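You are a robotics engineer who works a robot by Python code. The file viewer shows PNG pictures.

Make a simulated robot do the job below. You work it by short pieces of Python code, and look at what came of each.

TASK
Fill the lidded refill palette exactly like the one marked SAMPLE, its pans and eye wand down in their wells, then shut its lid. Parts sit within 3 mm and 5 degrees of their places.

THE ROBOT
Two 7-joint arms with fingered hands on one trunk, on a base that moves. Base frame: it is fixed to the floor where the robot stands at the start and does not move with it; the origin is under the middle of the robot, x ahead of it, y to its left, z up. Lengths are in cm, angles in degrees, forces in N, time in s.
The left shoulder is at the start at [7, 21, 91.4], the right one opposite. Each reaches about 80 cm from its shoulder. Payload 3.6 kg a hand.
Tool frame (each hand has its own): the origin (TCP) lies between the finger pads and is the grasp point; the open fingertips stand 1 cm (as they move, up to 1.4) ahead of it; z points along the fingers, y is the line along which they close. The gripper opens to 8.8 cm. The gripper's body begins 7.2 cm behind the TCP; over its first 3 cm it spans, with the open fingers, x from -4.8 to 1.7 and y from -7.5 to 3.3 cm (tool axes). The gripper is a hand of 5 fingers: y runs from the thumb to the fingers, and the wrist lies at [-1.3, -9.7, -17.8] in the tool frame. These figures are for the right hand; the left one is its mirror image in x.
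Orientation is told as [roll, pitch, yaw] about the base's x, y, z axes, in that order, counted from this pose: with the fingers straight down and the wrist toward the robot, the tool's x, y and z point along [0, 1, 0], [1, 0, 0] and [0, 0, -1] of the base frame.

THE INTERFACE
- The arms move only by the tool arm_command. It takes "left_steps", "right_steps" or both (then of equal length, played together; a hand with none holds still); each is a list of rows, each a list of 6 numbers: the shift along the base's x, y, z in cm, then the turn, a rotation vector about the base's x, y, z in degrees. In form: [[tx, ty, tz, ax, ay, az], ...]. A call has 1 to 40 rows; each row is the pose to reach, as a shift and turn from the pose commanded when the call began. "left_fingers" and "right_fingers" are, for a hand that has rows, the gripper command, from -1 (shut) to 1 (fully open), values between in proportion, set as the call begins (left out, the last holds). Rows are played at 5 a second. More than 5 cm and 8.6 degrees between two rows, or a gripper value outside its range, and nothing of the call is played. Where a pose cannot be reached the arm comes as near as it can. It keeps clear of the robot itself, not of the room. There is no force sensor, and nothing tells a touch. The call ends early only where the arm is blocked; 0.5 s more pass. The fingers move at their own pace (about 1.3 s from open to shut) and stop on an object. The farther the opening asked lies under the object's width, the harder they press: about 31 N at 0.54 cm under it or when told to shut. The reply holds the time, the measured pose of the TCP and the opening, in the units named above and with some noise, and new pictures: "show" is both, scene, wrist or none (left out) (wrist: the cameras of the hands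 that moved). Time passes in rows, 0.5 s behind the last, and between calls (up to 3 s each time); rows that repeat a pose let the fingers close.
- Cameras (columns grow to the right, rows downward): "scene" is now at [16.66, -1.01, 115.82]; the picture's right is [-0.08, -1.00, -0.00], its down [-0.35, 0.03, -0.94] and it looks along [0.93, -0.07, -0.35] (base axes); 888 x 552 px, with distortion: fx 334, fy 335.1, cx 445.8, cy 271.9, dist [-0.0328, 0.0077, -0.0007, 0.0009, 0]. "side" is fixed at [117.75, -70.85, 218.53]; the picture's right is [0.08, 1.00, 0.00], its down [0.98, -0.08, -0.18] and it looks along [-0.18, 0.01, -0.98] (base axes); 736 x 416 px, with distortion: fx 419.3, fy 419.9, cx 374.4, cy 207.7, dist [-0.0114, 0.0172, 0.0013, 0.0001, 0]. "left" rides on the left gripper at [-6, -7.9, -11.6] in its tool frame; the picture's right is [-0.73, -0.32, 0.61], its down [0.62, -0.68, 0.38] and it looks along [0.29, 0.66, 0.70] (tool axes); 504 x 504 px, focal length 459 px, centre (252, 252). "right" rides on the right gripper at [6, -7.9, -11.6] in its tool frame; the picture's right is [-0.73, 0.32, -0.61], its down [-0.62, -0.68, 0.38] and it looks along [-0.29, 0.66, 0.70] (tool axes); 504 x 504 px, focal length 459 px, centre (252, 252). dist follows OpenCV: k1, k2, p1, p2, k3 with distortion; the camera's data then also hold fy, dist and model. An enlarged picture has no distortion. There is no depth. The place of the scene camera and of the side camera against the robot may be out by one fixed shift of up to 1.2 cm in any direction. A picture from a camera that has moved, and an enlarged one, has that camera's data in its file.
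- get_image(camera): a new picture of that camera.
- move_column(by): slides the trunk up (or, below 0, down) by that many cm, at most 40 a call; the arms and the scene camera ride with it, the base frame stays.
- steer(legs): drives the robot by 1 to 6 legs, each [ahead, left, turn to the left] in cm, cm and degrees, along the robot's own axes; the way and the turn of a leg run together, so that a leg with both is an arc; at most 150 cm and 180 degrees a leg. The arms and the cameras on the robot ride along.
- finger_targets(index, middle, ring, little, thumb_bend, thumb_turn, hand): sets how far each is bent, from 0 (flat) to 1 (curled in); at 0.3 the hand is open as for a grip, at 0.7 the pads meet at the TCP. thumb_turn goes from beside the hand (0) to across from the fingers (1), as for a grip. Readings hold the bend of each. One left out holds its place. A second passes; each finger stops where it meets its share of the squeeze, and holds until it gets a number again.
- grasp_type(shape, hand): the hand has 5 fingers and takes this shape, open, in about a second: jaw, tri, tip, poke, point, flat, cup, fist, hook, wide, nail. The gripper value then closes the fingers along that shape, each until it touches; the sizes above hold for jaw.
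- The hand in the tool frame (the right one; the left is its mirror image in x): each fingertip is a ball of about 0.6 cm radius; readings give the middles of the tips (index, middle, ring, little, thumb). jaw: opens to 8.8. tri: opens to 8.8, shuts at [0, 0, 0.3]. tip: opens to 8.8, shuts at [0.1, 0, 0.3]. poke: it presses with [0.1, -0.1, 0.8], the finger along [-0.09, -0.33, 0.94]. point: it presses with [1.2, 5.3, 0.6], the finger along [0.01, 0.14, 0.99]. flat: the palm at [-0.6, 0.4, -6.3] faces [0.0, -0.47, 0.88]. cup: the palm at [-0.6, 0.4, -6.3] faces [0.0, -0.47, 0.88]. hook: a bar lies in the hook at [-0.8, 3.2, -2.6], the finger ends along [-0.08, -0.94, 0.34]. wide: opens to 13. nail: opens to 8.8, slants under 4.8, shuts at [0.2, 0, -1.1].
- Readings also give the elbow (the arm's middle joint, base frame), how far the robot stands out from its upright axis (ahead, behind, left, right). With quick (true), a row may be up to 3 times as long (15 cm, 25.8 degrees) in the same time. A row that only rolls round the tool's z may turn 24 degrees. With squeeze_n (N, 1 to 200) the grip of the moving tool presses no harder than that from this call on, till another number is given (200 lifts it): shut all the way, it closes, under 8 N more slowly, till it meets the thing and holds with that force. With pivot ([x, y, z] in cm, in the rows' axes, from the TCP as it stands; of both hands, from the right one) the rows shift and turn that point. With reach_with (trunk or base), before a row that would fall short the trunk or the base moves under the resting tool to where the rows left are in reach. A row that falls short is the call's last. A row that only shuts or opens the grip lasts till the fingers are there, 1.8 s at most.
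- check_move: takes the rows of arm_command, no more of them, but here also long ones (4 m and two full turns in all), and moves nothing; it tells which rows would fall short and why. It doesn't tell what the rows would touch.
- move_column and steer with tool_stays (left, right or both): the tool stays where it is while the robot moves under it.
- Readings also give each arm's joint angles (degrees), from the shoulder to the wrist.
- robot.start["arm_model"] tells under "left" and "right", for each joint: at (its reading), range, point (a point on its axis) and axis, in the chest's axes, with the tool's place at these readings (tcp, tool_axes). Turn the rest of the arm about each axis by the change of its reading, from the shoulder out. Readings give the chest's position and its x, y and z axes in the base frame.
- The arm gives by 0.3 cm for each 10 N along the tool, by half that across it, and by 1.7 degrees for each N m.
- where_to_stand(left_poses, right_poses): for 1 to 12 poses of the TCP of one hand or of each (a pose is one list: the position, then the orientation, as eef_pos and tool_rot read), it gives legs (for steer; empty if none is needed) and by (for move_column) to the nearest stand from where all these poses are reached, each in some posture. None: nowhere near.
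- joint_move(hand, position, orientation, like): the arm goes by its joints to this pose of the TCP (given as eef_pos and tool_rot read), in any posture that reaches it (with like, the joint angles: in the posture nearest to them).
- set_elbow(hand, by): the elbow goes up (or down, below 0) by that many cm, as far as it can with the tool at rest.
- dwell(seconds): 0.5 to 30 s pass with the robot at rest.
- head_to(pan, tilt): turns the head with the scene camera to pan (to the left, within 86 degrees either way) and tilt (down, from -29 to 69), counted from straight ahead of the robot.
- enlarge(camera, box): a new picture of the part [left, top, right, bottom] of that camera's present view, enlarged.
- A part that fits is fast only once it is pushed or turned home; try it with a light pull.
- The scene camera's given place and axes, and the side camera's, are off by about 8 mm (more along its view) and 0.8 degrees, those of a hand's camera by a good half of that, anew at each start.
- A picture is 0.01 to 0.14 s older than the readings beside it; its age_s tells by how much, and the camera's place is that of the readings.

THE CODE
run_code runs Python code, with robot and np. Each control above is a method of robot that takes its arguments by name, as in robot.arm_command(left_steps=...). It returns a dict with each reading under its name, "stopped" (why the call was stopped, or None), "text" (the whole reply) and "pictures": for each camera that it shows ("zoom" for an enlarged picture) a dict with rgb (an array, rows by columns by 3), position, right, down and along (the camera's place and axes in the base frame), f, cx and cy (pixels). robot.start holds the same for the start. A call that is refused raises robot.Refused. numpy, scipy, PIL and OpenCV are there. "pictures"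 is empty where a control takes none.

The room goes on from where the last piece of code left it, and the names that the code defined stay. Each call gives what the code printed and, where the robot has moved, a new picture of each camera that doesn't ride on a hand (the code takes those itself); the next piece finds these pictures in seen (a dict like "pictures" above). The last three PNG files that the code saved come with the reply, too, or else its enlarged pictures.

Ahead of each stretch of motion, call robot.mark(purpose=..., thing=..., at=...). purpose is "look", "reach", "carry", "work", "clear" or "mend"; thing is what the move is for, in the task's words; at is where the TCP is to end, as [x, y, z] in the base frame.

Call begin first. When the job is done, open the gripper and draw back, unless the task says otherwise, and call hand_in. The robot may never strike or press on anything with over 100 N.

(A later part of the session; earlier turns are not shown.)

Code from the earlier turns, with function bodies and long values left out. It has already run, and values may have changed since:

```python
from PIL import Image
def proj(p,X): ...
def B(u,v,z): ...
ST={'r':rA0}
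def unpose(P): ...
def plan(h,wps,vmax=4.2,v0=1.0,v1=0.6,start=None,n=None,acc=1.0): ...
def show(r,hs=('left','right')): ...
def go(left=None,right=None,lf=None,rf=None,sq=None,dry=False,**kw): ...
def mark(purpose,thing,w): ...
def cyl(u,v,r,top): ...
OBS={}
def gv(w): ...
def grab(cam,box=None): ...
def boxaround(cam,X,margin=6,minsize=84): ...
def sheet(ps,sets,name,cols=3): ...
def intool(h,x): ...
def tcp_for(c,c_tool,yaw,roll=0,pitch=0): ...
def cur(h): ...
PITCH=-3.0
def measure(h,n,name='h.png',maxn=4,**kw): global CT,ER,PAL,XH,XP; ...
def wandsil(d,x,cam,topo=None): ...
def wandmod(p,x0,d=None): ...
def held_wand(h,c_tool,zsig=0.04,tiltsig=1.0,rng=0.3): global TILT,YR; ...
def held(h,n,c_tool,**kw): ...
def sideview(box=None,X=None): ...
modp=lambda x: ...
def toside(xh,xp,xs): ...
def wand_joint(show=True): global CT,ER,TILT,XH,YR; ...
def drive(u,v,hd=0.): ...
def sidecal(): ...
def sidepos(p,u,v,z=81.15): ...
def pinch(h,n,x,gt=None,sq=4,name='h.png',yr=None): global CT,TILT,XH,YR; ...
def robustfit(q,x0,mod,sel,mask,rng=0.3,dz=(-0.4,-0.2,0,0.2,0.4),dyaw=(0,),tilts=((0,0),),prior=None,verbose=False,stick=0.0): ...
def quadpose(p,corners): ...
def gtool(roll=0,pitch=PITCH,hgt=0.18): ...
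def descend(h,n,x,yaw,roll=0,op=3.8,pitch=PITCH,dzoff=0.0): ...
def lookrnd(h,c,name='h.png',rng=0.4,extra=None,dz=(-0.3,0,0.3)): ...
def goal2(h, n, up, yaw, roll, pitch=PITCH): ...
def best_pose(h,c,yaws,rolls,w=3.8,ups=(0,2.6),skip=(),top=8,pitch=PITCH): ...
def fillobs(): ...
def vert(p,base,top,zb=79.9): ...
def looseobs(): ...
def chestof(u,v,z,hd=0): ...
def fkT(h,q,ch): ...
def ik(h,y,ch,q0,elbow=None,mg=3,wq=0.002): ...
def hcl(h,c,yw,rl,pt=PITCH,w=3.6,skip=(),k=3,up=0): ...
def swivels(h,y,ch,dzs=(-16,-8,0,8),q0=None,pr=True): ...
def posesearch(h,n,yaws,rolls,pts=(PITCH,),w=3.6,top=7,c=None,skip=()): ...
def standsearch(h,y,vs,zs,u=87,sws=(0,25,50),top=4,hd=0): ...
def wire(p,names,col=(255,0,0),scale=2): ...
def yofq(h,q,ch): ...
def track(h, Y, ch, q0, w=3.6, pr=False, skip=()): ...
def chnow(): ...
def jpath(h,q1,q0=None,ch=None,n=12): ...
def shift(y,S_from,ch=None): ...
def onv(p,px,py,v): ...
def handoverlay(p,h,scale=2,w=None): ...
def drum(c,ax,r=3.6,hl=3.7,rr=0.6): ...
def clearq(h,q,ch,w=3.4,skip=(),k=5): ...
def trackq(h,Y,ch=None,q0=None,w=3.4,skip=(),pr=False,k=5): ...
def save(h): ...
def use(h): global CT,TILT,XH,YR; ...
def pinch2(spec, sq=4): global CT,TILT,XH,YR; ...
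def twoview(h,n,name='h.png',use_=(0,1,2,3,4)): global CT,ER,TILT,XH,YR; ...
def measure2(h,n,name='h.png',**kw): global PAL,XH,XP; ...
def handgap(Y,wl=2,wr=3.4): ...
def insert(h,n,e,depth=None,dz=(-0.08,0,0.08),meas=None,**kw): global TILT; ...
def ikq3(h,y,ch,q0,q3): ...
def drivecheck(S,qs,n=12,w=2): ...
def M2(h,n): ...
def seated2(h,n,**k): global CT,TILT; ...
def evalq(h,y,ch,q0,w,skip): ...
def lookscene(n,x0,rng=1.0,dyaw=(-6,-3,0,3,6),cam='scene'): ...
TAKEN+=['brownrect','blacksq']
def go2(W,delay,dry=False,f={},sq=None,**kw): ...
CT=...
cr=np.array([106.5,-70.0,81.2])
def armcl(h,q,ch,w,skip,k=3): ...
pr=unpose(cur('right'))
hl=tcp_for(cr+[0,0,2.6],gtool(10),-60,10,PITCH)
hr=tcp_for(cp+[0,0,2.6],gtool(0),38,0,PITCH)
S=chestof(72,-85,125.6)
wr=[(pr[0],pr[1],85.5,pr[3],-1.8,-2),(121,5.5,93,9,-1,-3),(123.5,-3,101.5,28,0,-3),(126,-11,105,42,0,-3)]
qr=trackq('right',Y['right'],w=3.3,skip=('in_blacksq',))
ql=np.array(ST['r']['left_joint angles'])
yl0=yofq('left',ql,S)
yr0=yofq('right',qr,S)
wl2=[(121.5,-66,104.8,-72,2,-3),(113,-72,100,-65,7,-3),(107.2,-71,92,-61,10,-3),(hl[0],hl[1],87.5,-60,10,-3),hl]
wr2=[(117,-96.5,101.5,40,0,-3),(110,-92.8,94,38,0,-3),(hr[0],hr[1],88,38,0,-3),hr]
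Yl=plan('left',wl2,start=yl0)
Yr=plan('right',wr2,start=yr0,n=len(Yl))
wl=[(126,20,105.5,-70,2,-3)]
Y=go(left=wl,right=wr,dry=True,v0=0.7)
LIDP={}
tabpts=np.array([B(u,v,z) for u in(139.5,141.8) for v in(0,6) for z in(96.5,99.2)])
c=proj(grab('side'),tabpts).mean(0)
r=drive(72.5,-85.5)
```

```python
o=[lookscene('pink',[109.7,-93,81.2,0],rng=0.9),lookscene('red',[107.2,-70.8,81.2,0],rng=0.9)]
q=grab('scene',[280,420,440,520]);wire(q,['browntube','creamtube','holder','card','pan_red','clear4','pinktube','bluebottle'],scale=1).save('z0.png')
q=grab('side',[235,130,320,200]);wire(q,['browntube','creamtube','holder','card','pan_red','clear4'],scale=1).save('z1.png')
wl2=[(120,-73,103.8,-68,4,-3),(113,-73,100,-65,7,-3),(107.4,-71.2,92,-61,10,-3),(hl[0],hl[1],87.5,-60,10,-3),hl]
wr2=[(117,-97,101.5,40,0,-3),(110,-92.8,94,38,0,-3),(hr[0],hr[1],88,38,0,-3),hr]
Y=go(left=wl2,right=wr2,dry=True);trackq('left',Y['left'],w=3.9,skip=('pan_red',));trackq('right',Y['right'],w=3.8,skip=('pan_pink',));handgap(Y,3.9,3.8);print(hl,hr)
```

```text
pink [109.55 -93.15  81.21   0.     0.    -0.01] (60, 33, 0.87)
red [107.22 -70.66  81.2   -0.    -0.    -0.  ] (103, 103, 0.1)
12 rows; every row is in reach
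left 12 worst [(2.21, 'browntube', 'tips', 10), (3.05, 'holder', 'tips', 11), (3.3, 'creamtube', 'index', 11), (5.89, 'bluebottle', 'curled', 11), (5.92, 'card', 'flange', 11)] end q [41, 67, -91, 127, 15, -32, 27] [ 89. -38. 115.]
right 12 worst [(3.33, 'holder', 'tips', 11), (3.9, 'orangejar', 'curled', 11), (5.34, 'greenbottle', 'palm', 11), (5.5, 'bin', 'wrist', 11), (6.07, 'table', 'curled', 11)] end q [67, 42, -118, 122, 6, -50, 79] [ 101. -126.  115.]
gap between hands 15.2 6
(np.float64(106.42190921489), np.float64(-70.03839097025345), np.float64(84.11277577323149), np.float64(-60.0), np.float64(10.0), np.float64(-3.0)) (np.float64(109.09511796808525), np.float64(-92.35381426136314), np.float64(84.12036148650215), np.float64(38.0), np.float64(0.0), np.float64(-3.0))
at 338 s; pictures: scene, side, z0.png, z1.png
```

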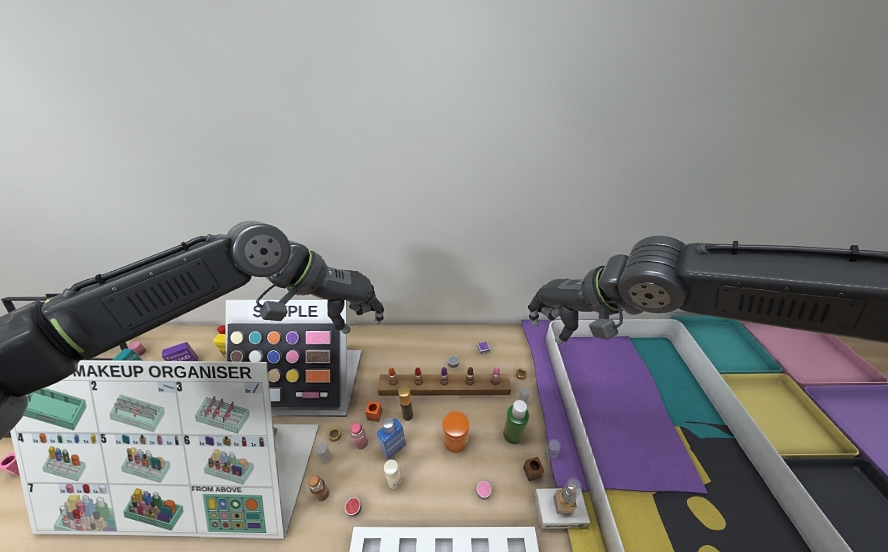

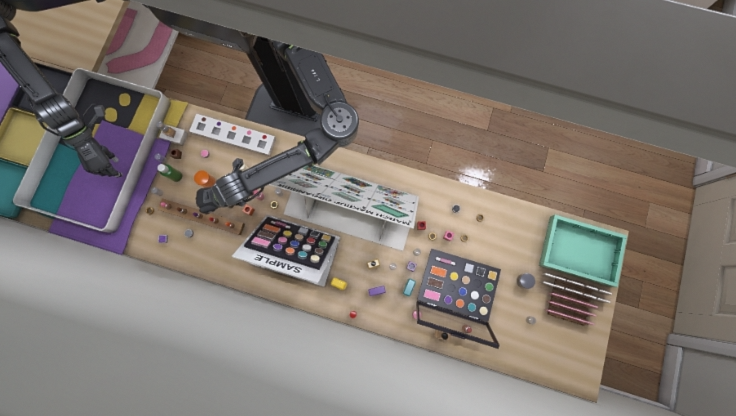

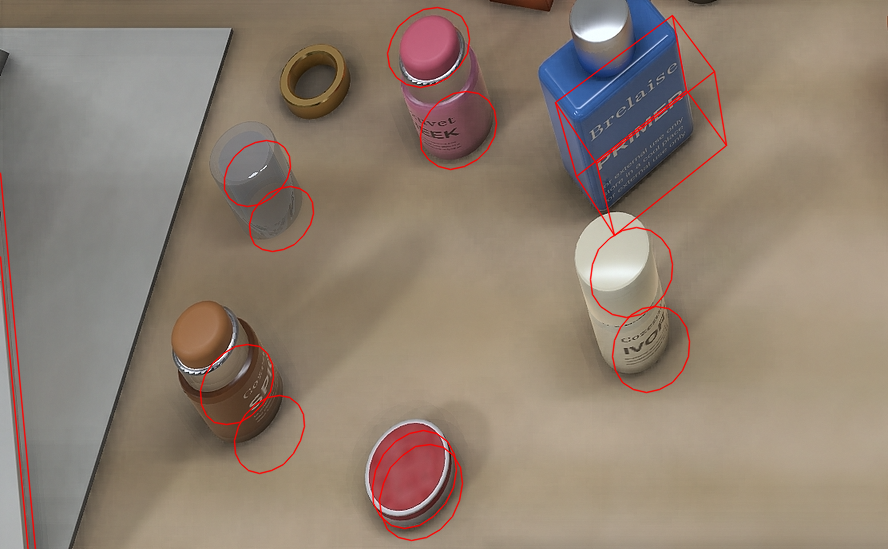

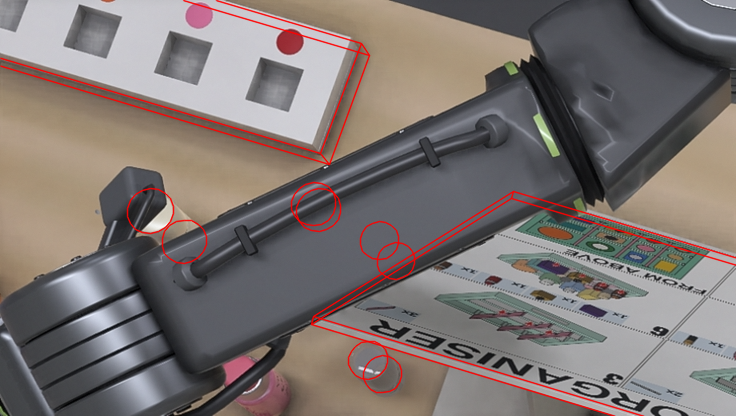

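```python
print(OBS['browntube'],OBS['creamtube'])
OBS['browntube']=cyl(108.35,-64.55,1.5,86.6);OBS['creamtube']=cyl(110.5,-76.8,1.3,OBS['creamtube'][3]+0.5)
q=grab('scene',[280,420,440,520]);wire(q,['browntube','creamtube','pan_red'],scale=1).save('z0.png')
trackq('left',Y['left'],w=3.9,skip=('pan_red',));print(hcl('left',cr,-60,10,w=3.9,skip=('pan_red',),k=4),hcl('left',cr,-55,12,w=3.9,skip=('pan_red',),k=4))
```

```text
('c', array([107.9, -64.9,  80. ]), 1.1, 84.3) ('c', array([110.4, -77.1,  80. ]), 1.3, 86.2)
left 12 worst [(2.37, 'browntube', 'tips', 9), (3.05, 'holder', 'tips', 11), (3.07, 'creamtube', 'index', 11), (5.89, 'bluebottle', 'curled', 11), (5.92, 'card', 'flange', 11)] end q [41, 67, -91, 127, 15, -32, 27] [ 89. -38. 115.]
[(1.87, 'browntube', 'curled'), (2.57, 'holder', 'thumb'), (3.05, 'creamtube', 'index'), (4.92, 'card', 'flange')] [(1.81, 'browntube', 'curled'), (2.29, 'holder', 'thumb'), (2.96, 'creamtube', 'index'), (5.73, 'bluebottle', 'curled')]
at 338 s; pictures: z0.png
```

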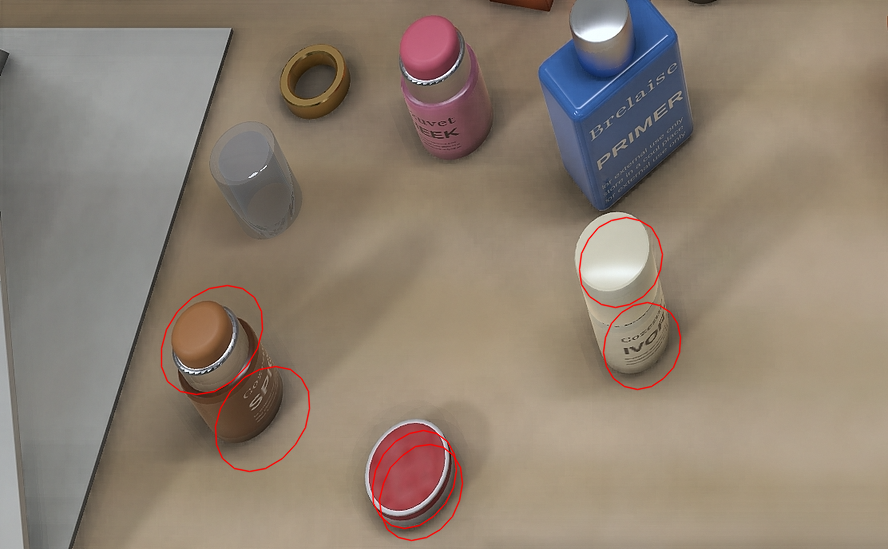

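```python
mark('reach','red and pink round pans',hl)
r=go(left=wl2,right=wr2,rf=gv(3.8))
xr,qr_,sr=lookrnd('left',[106.5,-69.9,81.2],name=None,rng=0.6)
xp_,qp,sp=lookrnd('right',[109.0,-92.3,81.2],name=None,rng=0.6)
sheet([grab('left'),qr_,grab('right'),qp],[[],sr,[],sp],'h.png',cols=2)
```

```text
left [106.36 -70.14  83.97 -59.95   9.79  -3.  ] w 3.9 elbow [ 89.18 -37.82 114.6 ] q [42.4, 67.4, -93.3, 127.5, 13.5, -31.4, 29.3]
right [109.07 -92.39  84.18  37.92   0.12  -2.91] w 3.87 elbow [ 101.02 -125.69  115.2 ] q [68.8, 41.1, -119.6, 123.0, 5.4, -50.5, 81.3]
t 341.3 chest [ 72.16 -86.1  125.49] stopped None
round [106.39 -69.9   81.25  -0.    -0.04  -0.24] (165, 163, 0.25)
round [109.18 -92.29  81.19  -0.     0.06  -0.34] (153, 148, 0.28)
at 341 s; pictures: scene, side, h.png
```

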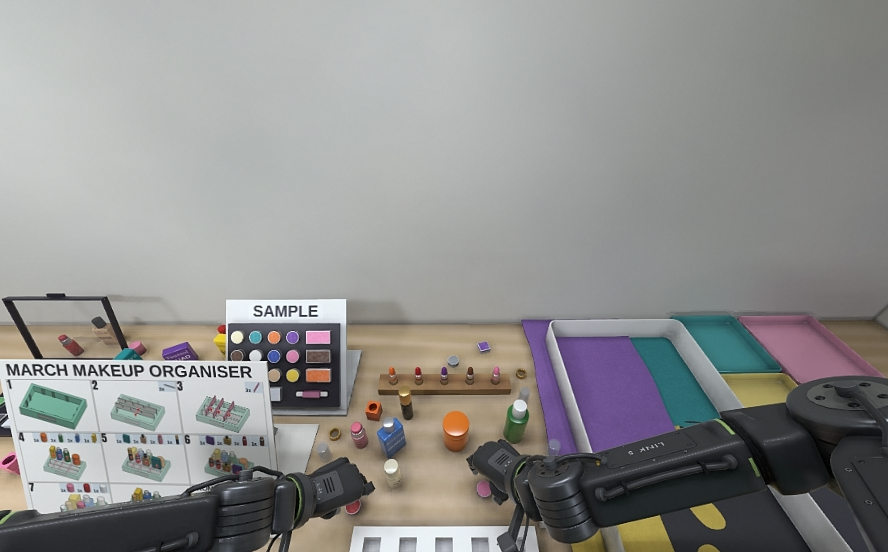

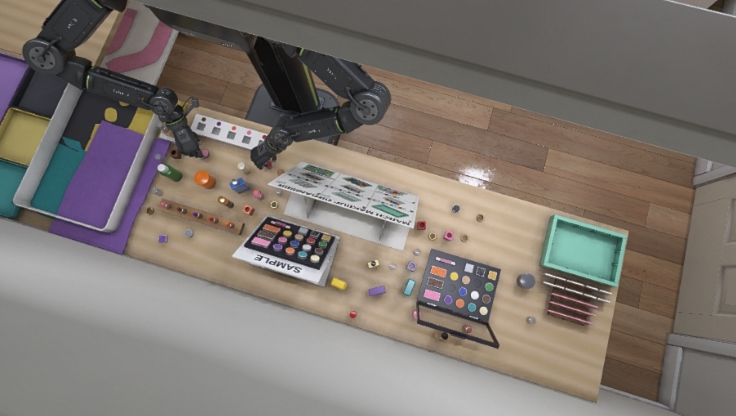

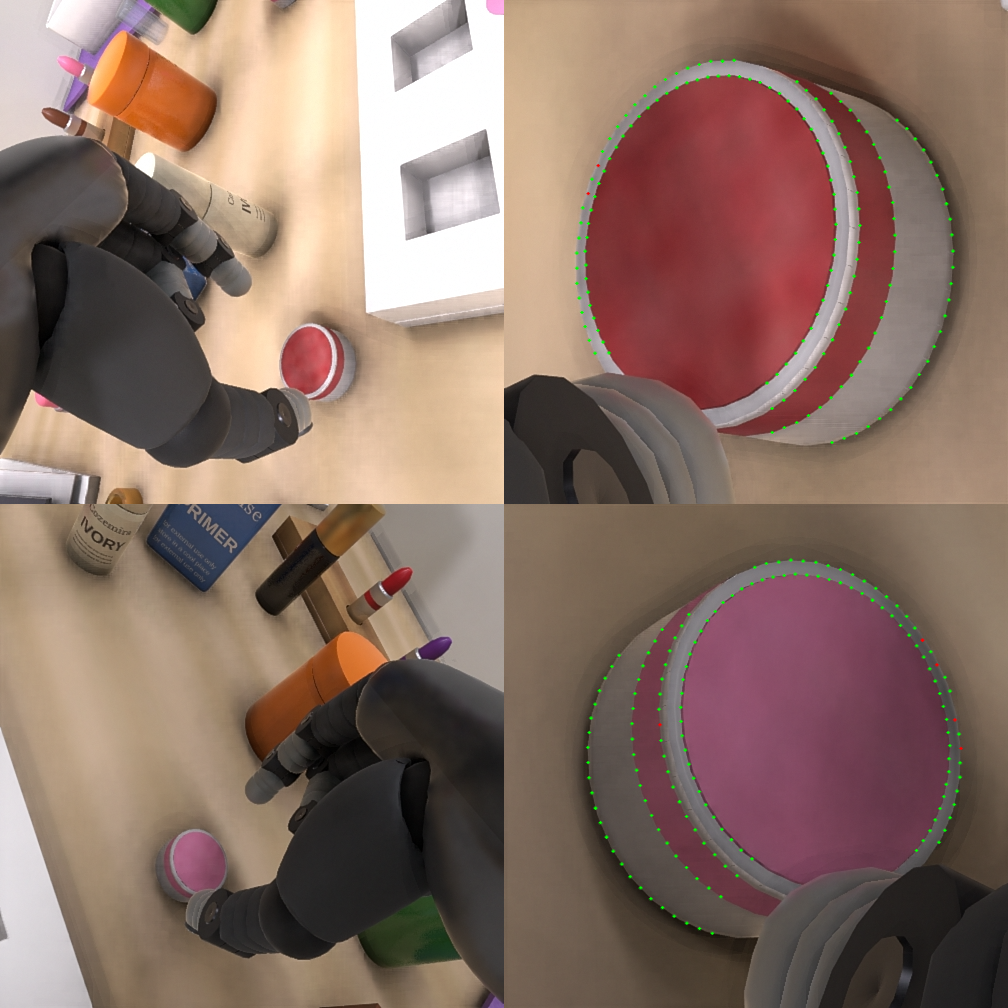

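```python
gtl=gtool(10);gtr=gtool(0)
tl=tcp_for(xr[:3],gtl,-60,10,PITCH);tr=tcp_for(xp_[:3],gtr,38,0,PITCH)
mark('reach','red and pink round pans',tl)
r=go(left=[tl],right=[tr],v0=0.9,v1=0.4,acc=0.5)
xr,qr_,sr=lookrnd('left',xr,name=None,rng=0.25,dz=(-0.15,0,0.15))
xp_,qp,sp=lookrnd('right',xp_,name=None,rng=0.25,dz=(-0.15,0,0.15))
print(intool('left',xr)[0],gtl,intool('right',xp_)[0],gtr)
sheet([grab('left'),qr_,grab('right'),qp],[[],sr,[],sp],'h.png',cols=2)
```

```text
left [106.21 -70.    81.45 -59.98  10.19  -2.95] w 3.9 elbow [ 88.72 -38.71 113.18] q [38.8, 65.4, -92.4, 123.3, 9.3, -29.3, 30.9]
right [109.13 -92.32  81.5   37.89  -0.13  -3.12] w 3.87 elbow [ 100.88 -125.31  113.37] q [64.4, 39.8, -118.9, 118.2, 1.4, -48.6, 82.2]
t 342.9 chest [ 72.15 -86.11 125.49] stopped None
round [106.28 -69.99  81.16  -0.    -0.07  -0.23] (190, 172, 0.28)
round [109.13 -92.3   81.26  -0.     0.04  -0.33] (186, 176, 0.32)
[0.02 0.01 0.3 ] [ 0.03 -0.01  0.32] [ 0.02 -0.    0.24] [ 0.   -0.01  0.32]
at 343 s; pictures: scene, side, h.png
```

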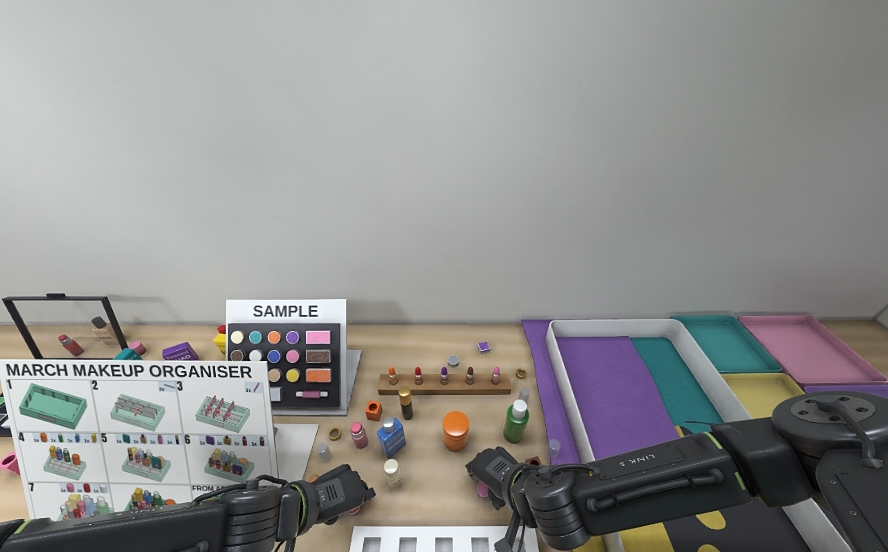

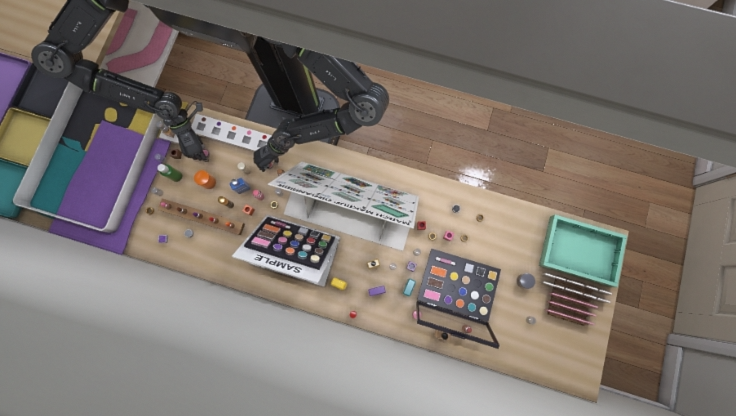

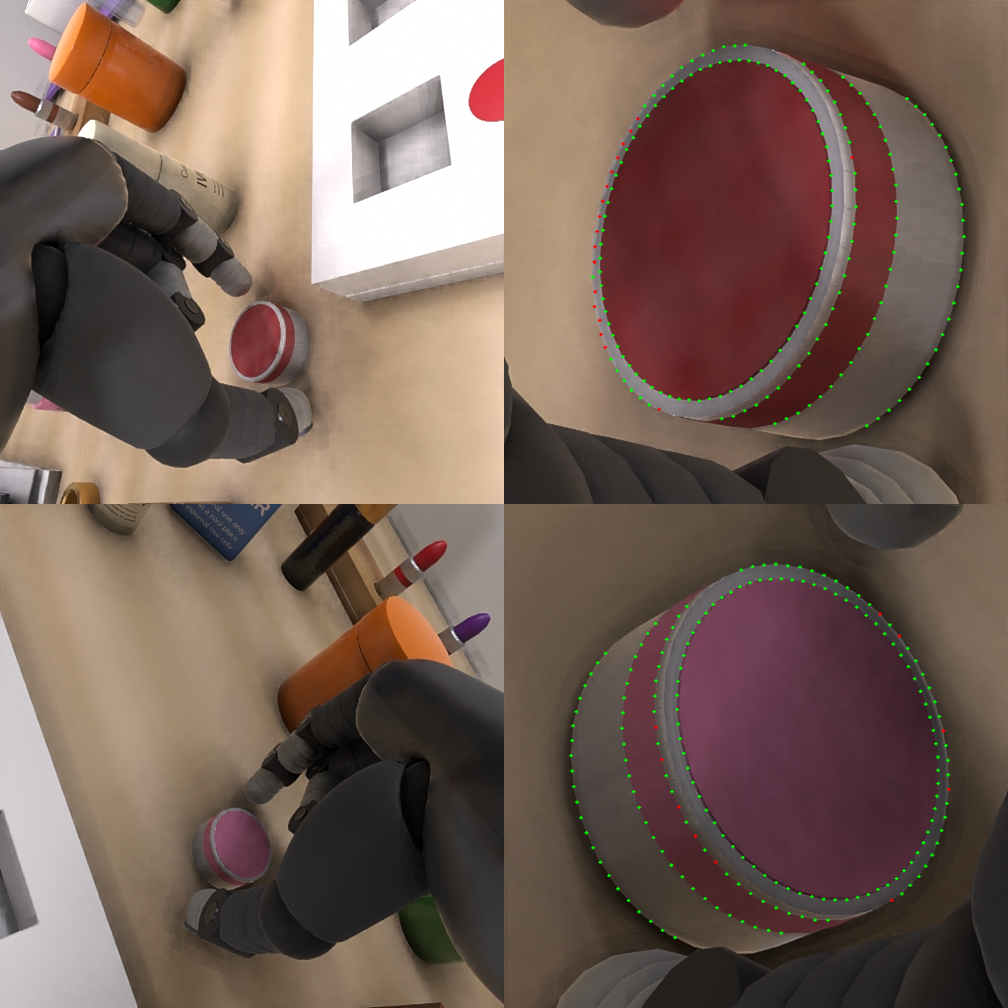

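```python
pinch2({'left':('red',xr,gtl),'right':('pink',xp_,np.array([0.0,0.0,0.27]))})
```

```text
left shift [0. 0. 0.]
right shift [0. 0. 0.]
left [106.2  -69.99  81.46 -59.97  10.17  -2.96] w 2.08 tips [0.0, 1.7, 0.32] [-0.02, -1.69, 0.3]
held [106.33 -70.04  81.18 -59.97   0.15  -0.31] (118, 108, 0.27) tool [0.04 0.09 0.3 ] yaw in hand 0.0
right [109.14 -92.32  81.51  37.89  -0.14  -3.12] w 2.26 tips [-0.04, 1.71, 0.33] [0.0, -1.8, 0.19]
held [109.14 -92.37  81.29  37.89  -0.36  -0.21] (116, 102, 0.33) tool [-0.04 -0.04  0.22] yaw in hand 0.0
at 345 s; pictures: scene, side, h.png
```

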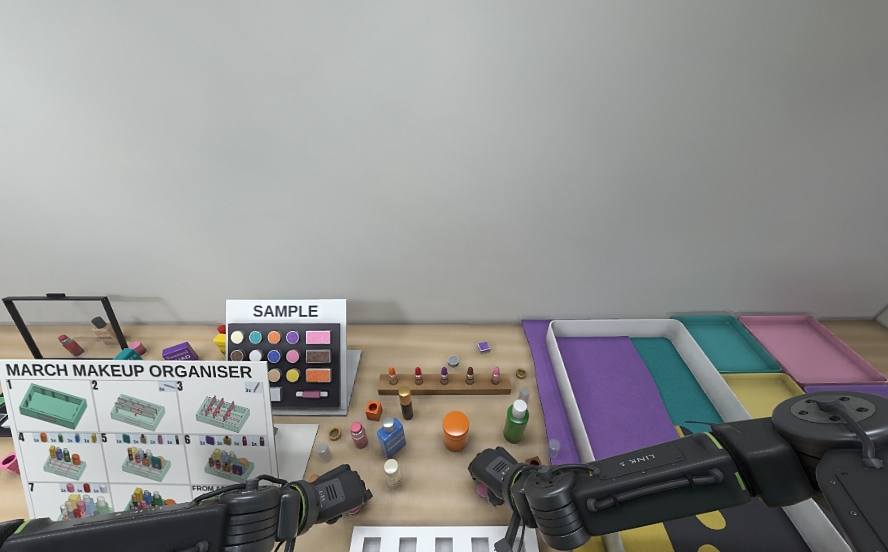

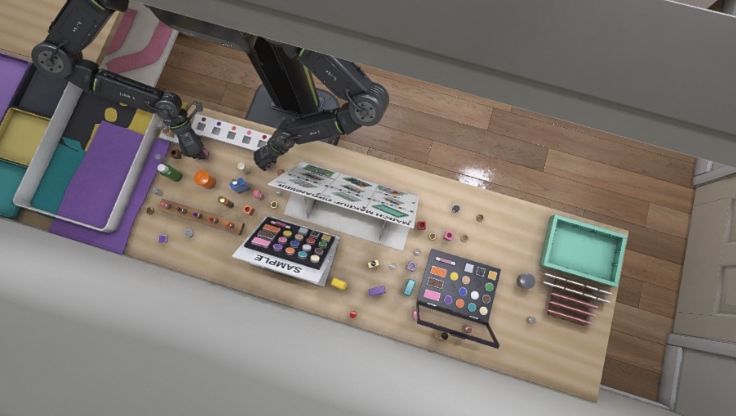

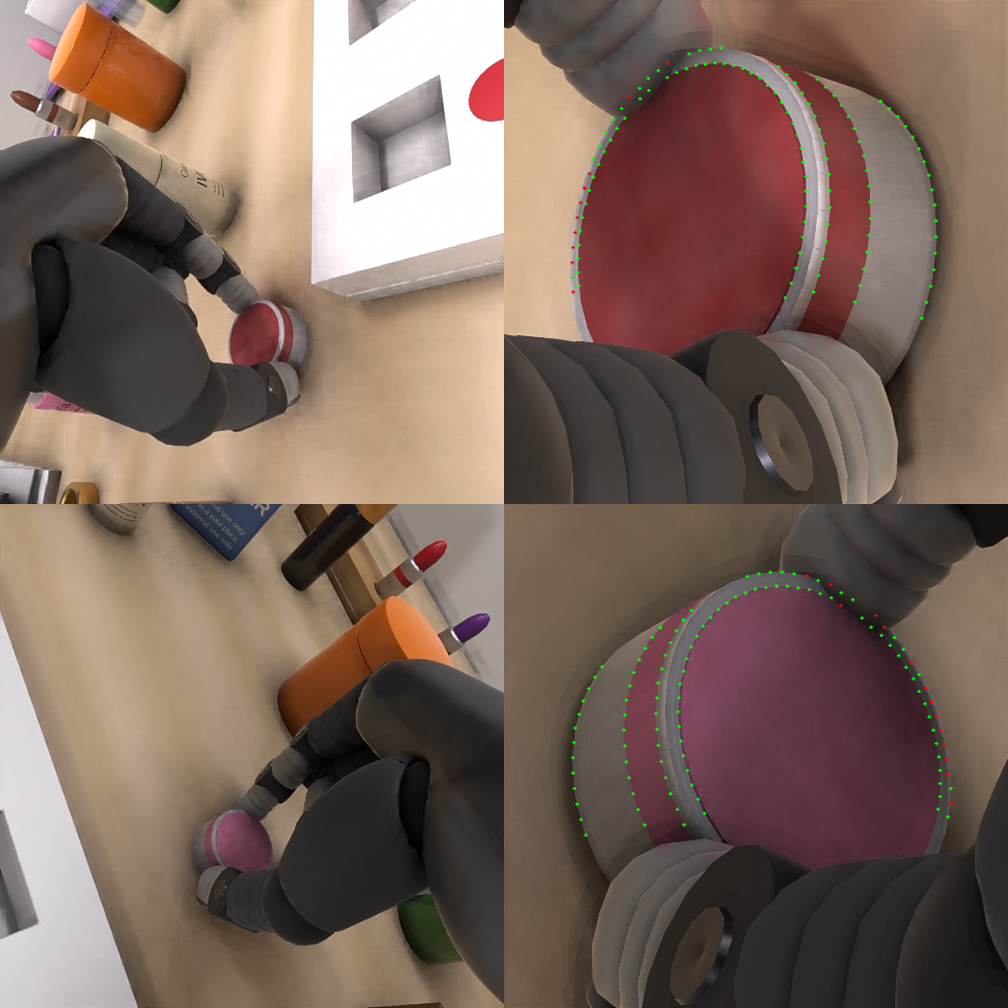

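```python
TAKEN+=['red','pink'];looseobs();S=chestof(72.5,20,125.5)
pl=unpose(cur('left'));pr=unpose(cur('right'))
wl=[(pl[0],pl[1],87,pl[3],10,-3),(107.5,-71.2,93,-60,10,-3),(114,-73.5,101,-63,10,-3),(122,-73,105,-67,10,-3),(126,-71,105.5,-70,10,-3)]
wr=[(pr[0],pr[1],87.5,pr[3],0,-3),(110.5,-93,95,36,0,-3),(118,-98,102.5,29,0,-3),(127,-103,105,20,0,-3)]
Y=go(left=wl,right=wr,dry=True,v0=0.5,vmax=3.8)
ql=trackq('left',Y['left'],w=2.6);qr=trackq('right',Y['right'],w=2.6);handgap(Y,2.6,2.6)
drivecheck(S,{'left':ql,'right':qr},n=40,w=2.6)
yl0=yofq('left',ql,S);yr0=yofq('right',qr,S);print(yl0,yr0)
use('right');gr=tuple(map(float,goal2('right','pink',0.9,-45,0)))
wr2=[(127.6,2.5,98,2,0,-3),(gr[0],gr[1]+0.3,90.5,-25,0,-3),(gr[0],gr[1],86,-42,0,-3),gr]
Yr=plan('right',wr2,start=yr0);q=trackq('right',Yr,S,qr,w=2.6,pr=True);handgap({'left':[yl0]*len(Yr),'right':Yr},2.6,2.6)
```

```text
14 rows; every row is in reach
left 14 worst [(1.83, 'browntube', 'curled', 0), (2.21, 'holder', 'tips', 0), (3.3, 'creamtube', 'curled', 0), (4.04, 'table', 'curled', 0), (5.24, 'card', 'flange', 0)] end q [78, 55, -79, 103, 91, -52, -27] [ 99. -42. 122.]
right 14 worst [(3.26, 'holder', 'thumb', 0), (3.85, 'orangejar', 'curled', 0), (3.9, 'bin', 'wrist', 0), (3.95, 'table', 'curled', 0), (5.25, 'greenbottle', 'palm', 0)] end q [103, 52, -112, 111, 62, -47, 52] [  99. -130.  129.]
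gap between hands 15.6 5
left while driving [(6.95, 'card', 'thumb'), (6.96, 'card', 'thumb'), (6.98, 'card', 'thumb')]
right while driving [(7.09, 'card', 'thumb'), (7.09, 'card', 'thumb'), (7.1, 'card', 'thumb')]
[126.49  35.63 105.62 -69.47  10.12  -3.01] [127.79   3.64 105.11  20.54  -0.01  -3.12]
0 [127.8   3.5 104.4  18.9  -0.   -3.1] [102, 52, -112, 111, 59, -47, 55] 0.0 [(9.0, 'palette', 'tips'), (9.0, 'table', 'tips'), (11.53, 'lidT', 'tips')]
1 [127.7   3.3 103.1  15.8  -0.   -3.1] [100, 51, -112, 111, 55, -49, 61] 0.0 [(9.0, 'palette', 'tips'), (9.0, 'table', 'tips'), (10.9, 'lidT', 'tips')]
2 [127.6   3.1 101.2  11.   -0.   -3. ] [97, 50, -112, 111, 49, -51, 68] 0.0 [(9.0, 'palette', 'tips'), (9.0, 'table', 'tips'), (10.21, 'lidT', 'tips')]
3 [127.6   2.7  98.9   4.6  -0.   -3. ] [93, 49, -112, 111, 44, -55, 77] 0.0 [(9.0, 'palette', 'tips'), (9.0, 'table', 'tips'), (9.37, 'lidT', 'curled')]
4 [127.6   2.2  96.7  -2.1   0.   -3. ] [90, 47, -112, 110, 39, -59, 85] 0.0 [(8.82, 'lidT', 'curled'), (9.0, 'palette', 'tips'), (9.0, 'table', 'tips')]
5 [127.8   1.7  94.8  -8.8   0.   -3. ] [87, 45, -112, 108, 37, -63, 92] 0.0 [(8.57, 'lidT', 'index'), (9.0, 'palette', 'tips'), (9.0, 'table', 'tips')]
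6 [128.    1.3  93.  -15.5   0.   -3. ] [84, 43, -111, 105, 35, -66, 98] 0.0 [(8.45, 'lidT', 'index'), (8.64, 'lidwin', 'tips'), (9.0, 'palette', 'tips')]
7 [128.2   0.9  91.3 -22.2   0.   -3. ] [82, 41, -111, 102, 35, -70, 104] 0.0 [(8.09, 'lidwin', 'index'), (8.42, 'in_yellow', 'tips'), (8.48, 'lidT', 'index')]
8 [128.2   0.7  89.6 -28.8   0.   -3. ] [79, 38, -111, 99, 35, -73, 110] 0.0 [(6.77, 'in_yellow', 'tips'), (6.91, 'in_blue', 'tips'), (6.97, 'in_purple', 'tips')]
9 [128.2   0.6  88.3 -34.9   0.   -3. ] [77, 36, -110, 95, 35, -76, 114] 0.0 [(5.53, 'in_yellow', 'tips'), (5.64, 'in_blue', 'tips'), (5.73, 'in_purple', 'tips')]
10 [128.2   0.5  87.  -39.7   0.   -3. ] [75, 34, -109, 92, 36, -78, 117] 0.0 [(4.28, 'in_yellow', 'tips'), (4.35, 'in_blue', 'tips'), (4.48, 'in_purple', 'tips')]
11 [128.2   0.5  85.3 -43.1   0.   -3. ] [73, 32, -109, 89, 36, -79, 120] 0.0 [(2.79, 'in_yellow', 'tips'), (2.8, 'in_blue', 'tips'), (2.97, 'in_purple', 'tips')]
12 [128.2   0.5  84.  -44.5   0.   -3. ] [72, 30, -109, 86, 35, -78, 121] 0.0 [(1.7, 'in_blue', 'tips'), (1.74, 'in_yellow', 'tips'), (1.85, 'in_brownrect', 'tips')]
13 [128.2   0.5  83.5 -45.    0.   -3. ] [71, 30, -109, 85, 35, -78, 122] 0.0 [(1.3, 'in_blue', 'tips'), (1.38, 'in_yellow', 'tips'), (1.43, 'in_brownrect', 'tips')]
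right 14 worst [(1.3, 'in_blue', 'tips', 13), (1.38, 'in_yellow', 'tips', 13), (1.43, 'in_brownrect', 'tips', 13), (1.49, 'in_purple', 'tips', 13), (1.77, 'in_pinkrect', 'tips', 13)] end q [71, 30, -109, 85, 35, -78, 122] [106. -14. 116.]
gap between hands 20.3 9
at 345 s; pictures: scene, side
```

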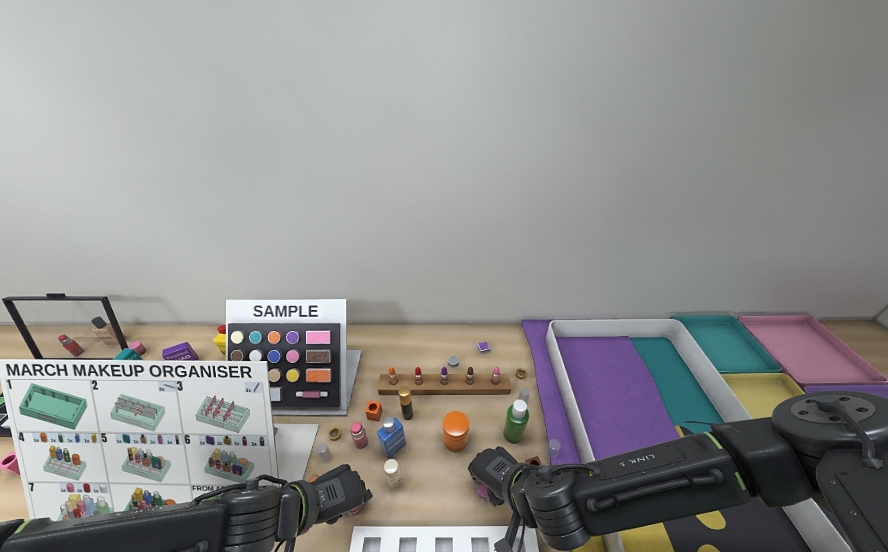

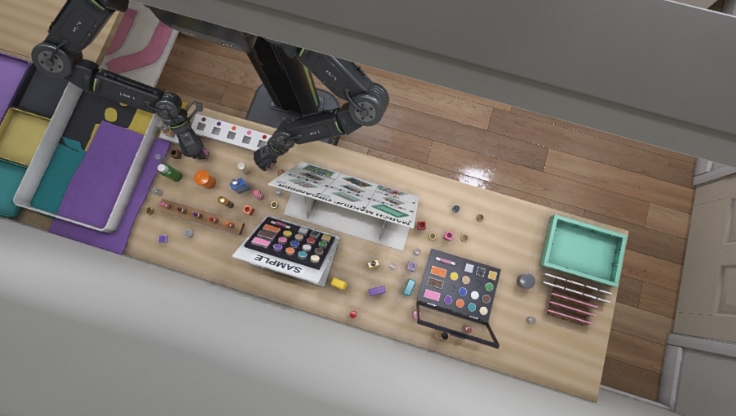

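```python
mark('carry','red and pink round pans',wl[-1]);S=chestof(71,20,125.5)
r=go(left=wl,right=wr,v0=0.5,vmax=3.8)
ims=[];sets=[]
for h,n in(('left','red'),('right','pink')):
    use(h);XH,t,q2,s2_=held(h,n,CT,dz=(-0.1,0,0.1));ims+=[grab(h),q2];sets+=[[],s2_]
sheet(ims,sets,'h.png',cols=2)
drivecheck(S,{h:np.array(ST['r'][h+'_joint angles']) for h in('left','right')},n=40,w=2.6)
```

```text
left [126.05 -71.1  105.79 -70.05   9.94  -2.97] w 2.07 elbow [ 98.91 -41.84 122.65] q [80.9, 55.4, -82.3, 103.9, 92.9, -51.0, -27.4]
right [ 126.96 -102.95  104.87   20.16    0.03   -3.01] w 2.26 elbow [  99.36 -130.02  129.47] q [105.0, 51.6, -114.3, 111.8, 61.5, -46.1, 53.9]
t 348.3 chest [ 72.28 -86.21 125.1 ] stopped None
held [126.2  -71.16 105.48 -70.05   0.12  -0.62] (118, 100, 0.28) tool [0.06 0.09 0.34] yaw in hand 0.0
held [ 127.   -103.06  104.62   20.16    0.13   -0.71] (108, 101, 0.32) tool [-0.12 -0.01  0.25] yaw in hand 0.0
left while driving [(6.35, 'card', 'thumb'), (6.36, 'card', 'thumb'), (6.38, 'card', 'thumb')]
right while driving [(5.72, 'card', 'thumb'), (5.74, 'card', 'thumb'), (5.77, 'card', 'thumb')]
at 348 s; pictures: scene, side, h.png
```

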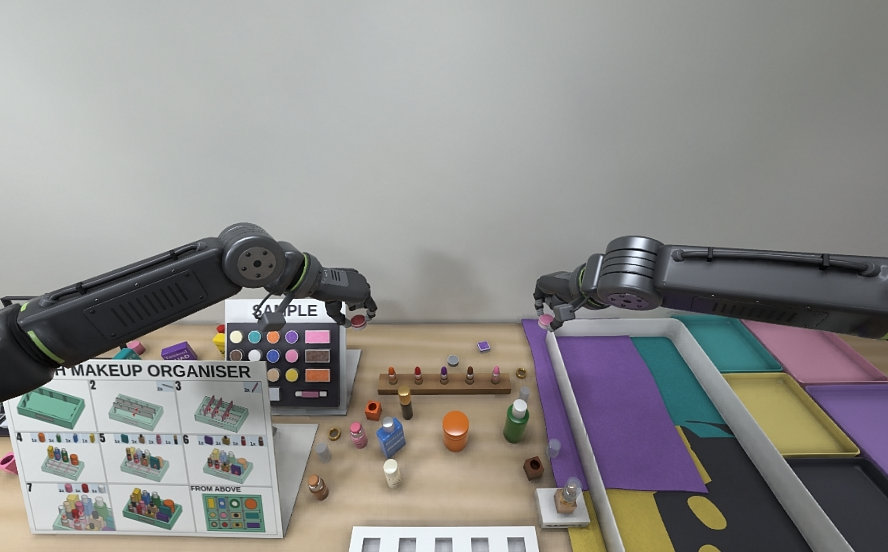

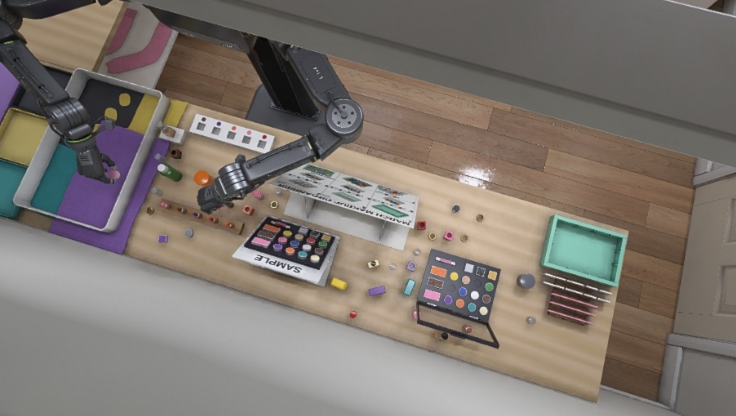

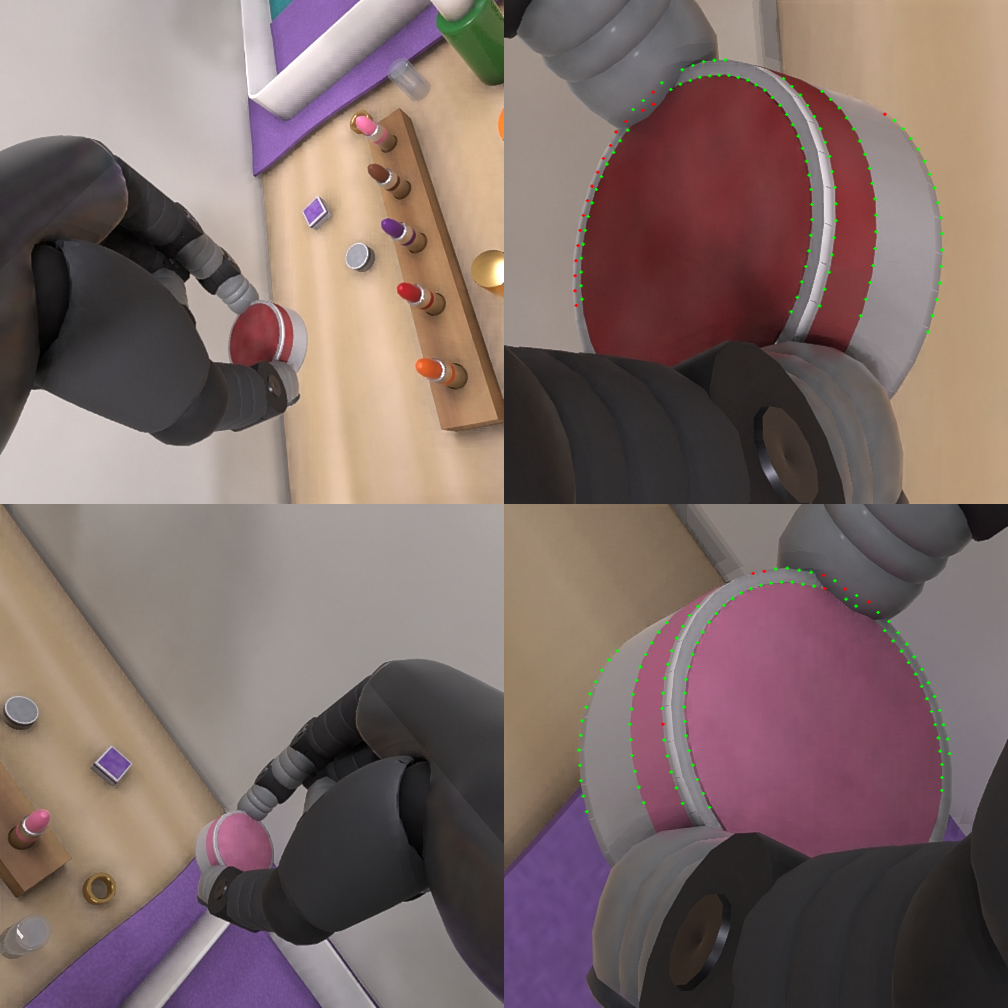

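```python
mark('carry','red and pink round pans',(126,3,105))
r=drive(71.3,19.5);show(r,['left','right'])
use('right');PAL=np.array([126.17,6.36,81.05,0.22,0,0])
XH,t,q2,s2_=held('right','pink',CT,dz=(-0.1,0,0.1));CT=t[0].copy();save('right')
gr=tuple(map(float,goal2('right','pink',0.9,-44,0)))
wr2=[(127.2,2.5,98,2,0,-3),(gr[0],gr[1]+0.3,90.5,-25,0,-3),(gr[0],gr[1],86,-41,0,-3),gr]
Y=go(right=wr2,dry=True,v0=0.7,vmax=3.8);trackq('right',Y['right'],w=2.6);print(gr)
sheet([grab('left'),grab('right'),q2],[[],[],s2_],'h.png',cols=3)
```

```text
leg [-1.23, 105.71, 0.54] base [71.99 17.76  0.  ] -0.74 t 353.7 None
left [126.04  32.78 105.73 -70.31   9.99  -3.05] w 2.07 elbow [ 99.11  62.38 122.46] q [80.9, 55.4, -82.3, 103.9, 92.8, -50.9, -27.3]
right [126.76   0.81 104.92  19.96  -0.2   -3.09] w 2.11 elbow [ 99.21 -25.71 129.78] q [105.0, 51.6, -114.3, 111.9, 61.2, -46.2, 54.2]
t 353.7 chest [ 72.24  17.75 125.22] stopped None
held [126.83   0.65 104.66  19.96  -0.87  -1.5 ] (102, 90, 0.3) tool [-0.18 -0.01  0.26] yaw in hand 0.0
14 rows; every row is in reach
right 14 worst [(1.24, 'in_blue', 'tips', 13), (1.41, 'in_purple', 'tips', 13), (1.47, 'in_yellow', 'tips', 13), (1.57, 'in_brownrect', 'tips', 13), (1.84, 'in_pinkrect', 'tips', 13)] end q [73, 25, -111, 82, 38, -78, 122] [106. -14. 116.]
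(128.26050210939974, 0.6521641913471802, 83.51216767994553, -44.0, 0.0, -3.0)
at 354 s; pictures: scene, side, h.png
```

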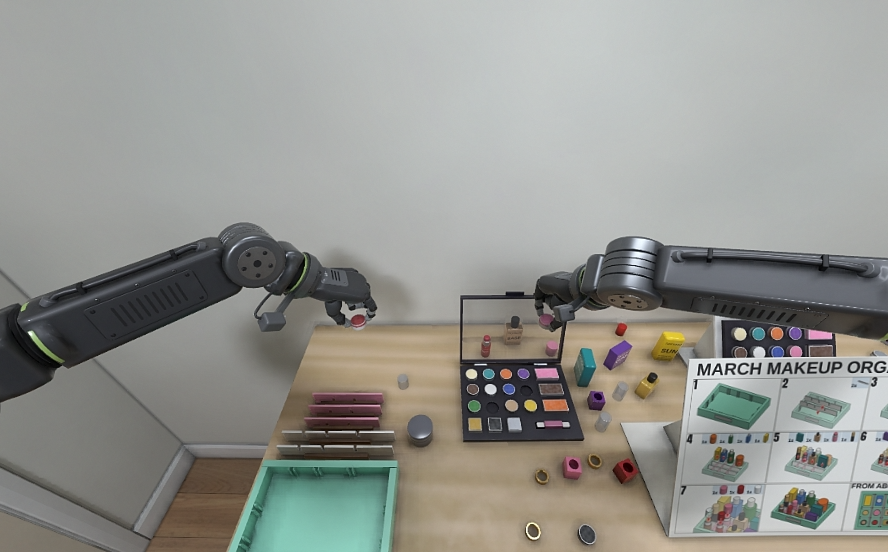

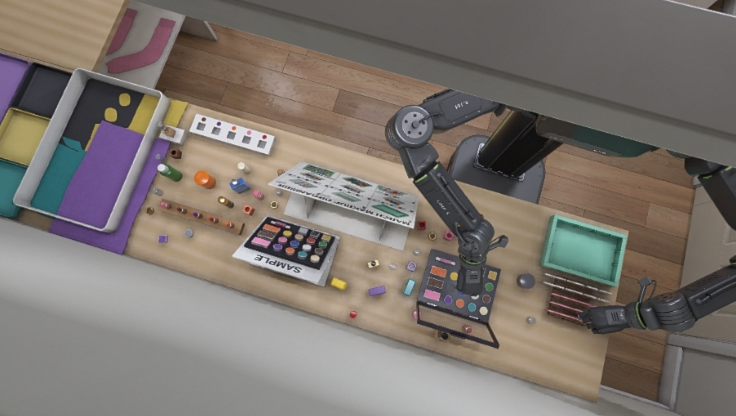

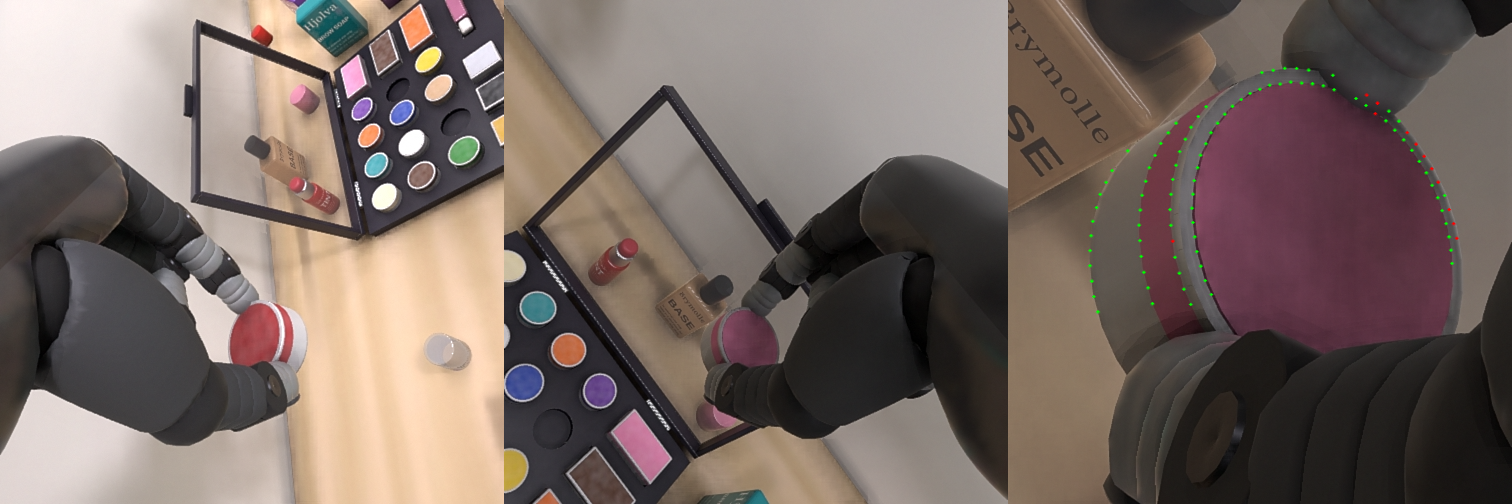

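```python
LIDP['left2']=grab('left');LIDP['left2_tab']=grab('left',boxaround('left',tabpts,8))
mark('carry','pink round pan',gr)
r=go(right=wr2,v0=0.7,vmax=3.8)
e=measure('right','pink',dz=(-0.1,0,0.1))
Image.fromarray(grab('left',[330,20,480,170])['rgb']).save('h2.png')
```

```text
right [128.36   0.25  83.58 -44.06   0.15  -3.1 ] w 2.2 elbow [106.8  -13.65 117.67] q [77.6, 23.2, -118.4, 83.3, 41.7, -75.2, 126.0]
t 357.0 chest [ 72.28  17.69 125.17] stopped None
held [128.26   0.16  83.35 -44.06   0.51  -1.08] (108, 101, 0.31) tool [-0.13 -0.02  0.23] yaw in hand 0.0
palette [126.39   6.18  80.98   0.32   0.11  -0.04] (105, 99, 0.24)
foot minus well [-0.087, -0.183, 1.079] turn [-0.5  -1.08  0.  ]
at 357 s; pictures: scene, side, h.png, h2.png
```

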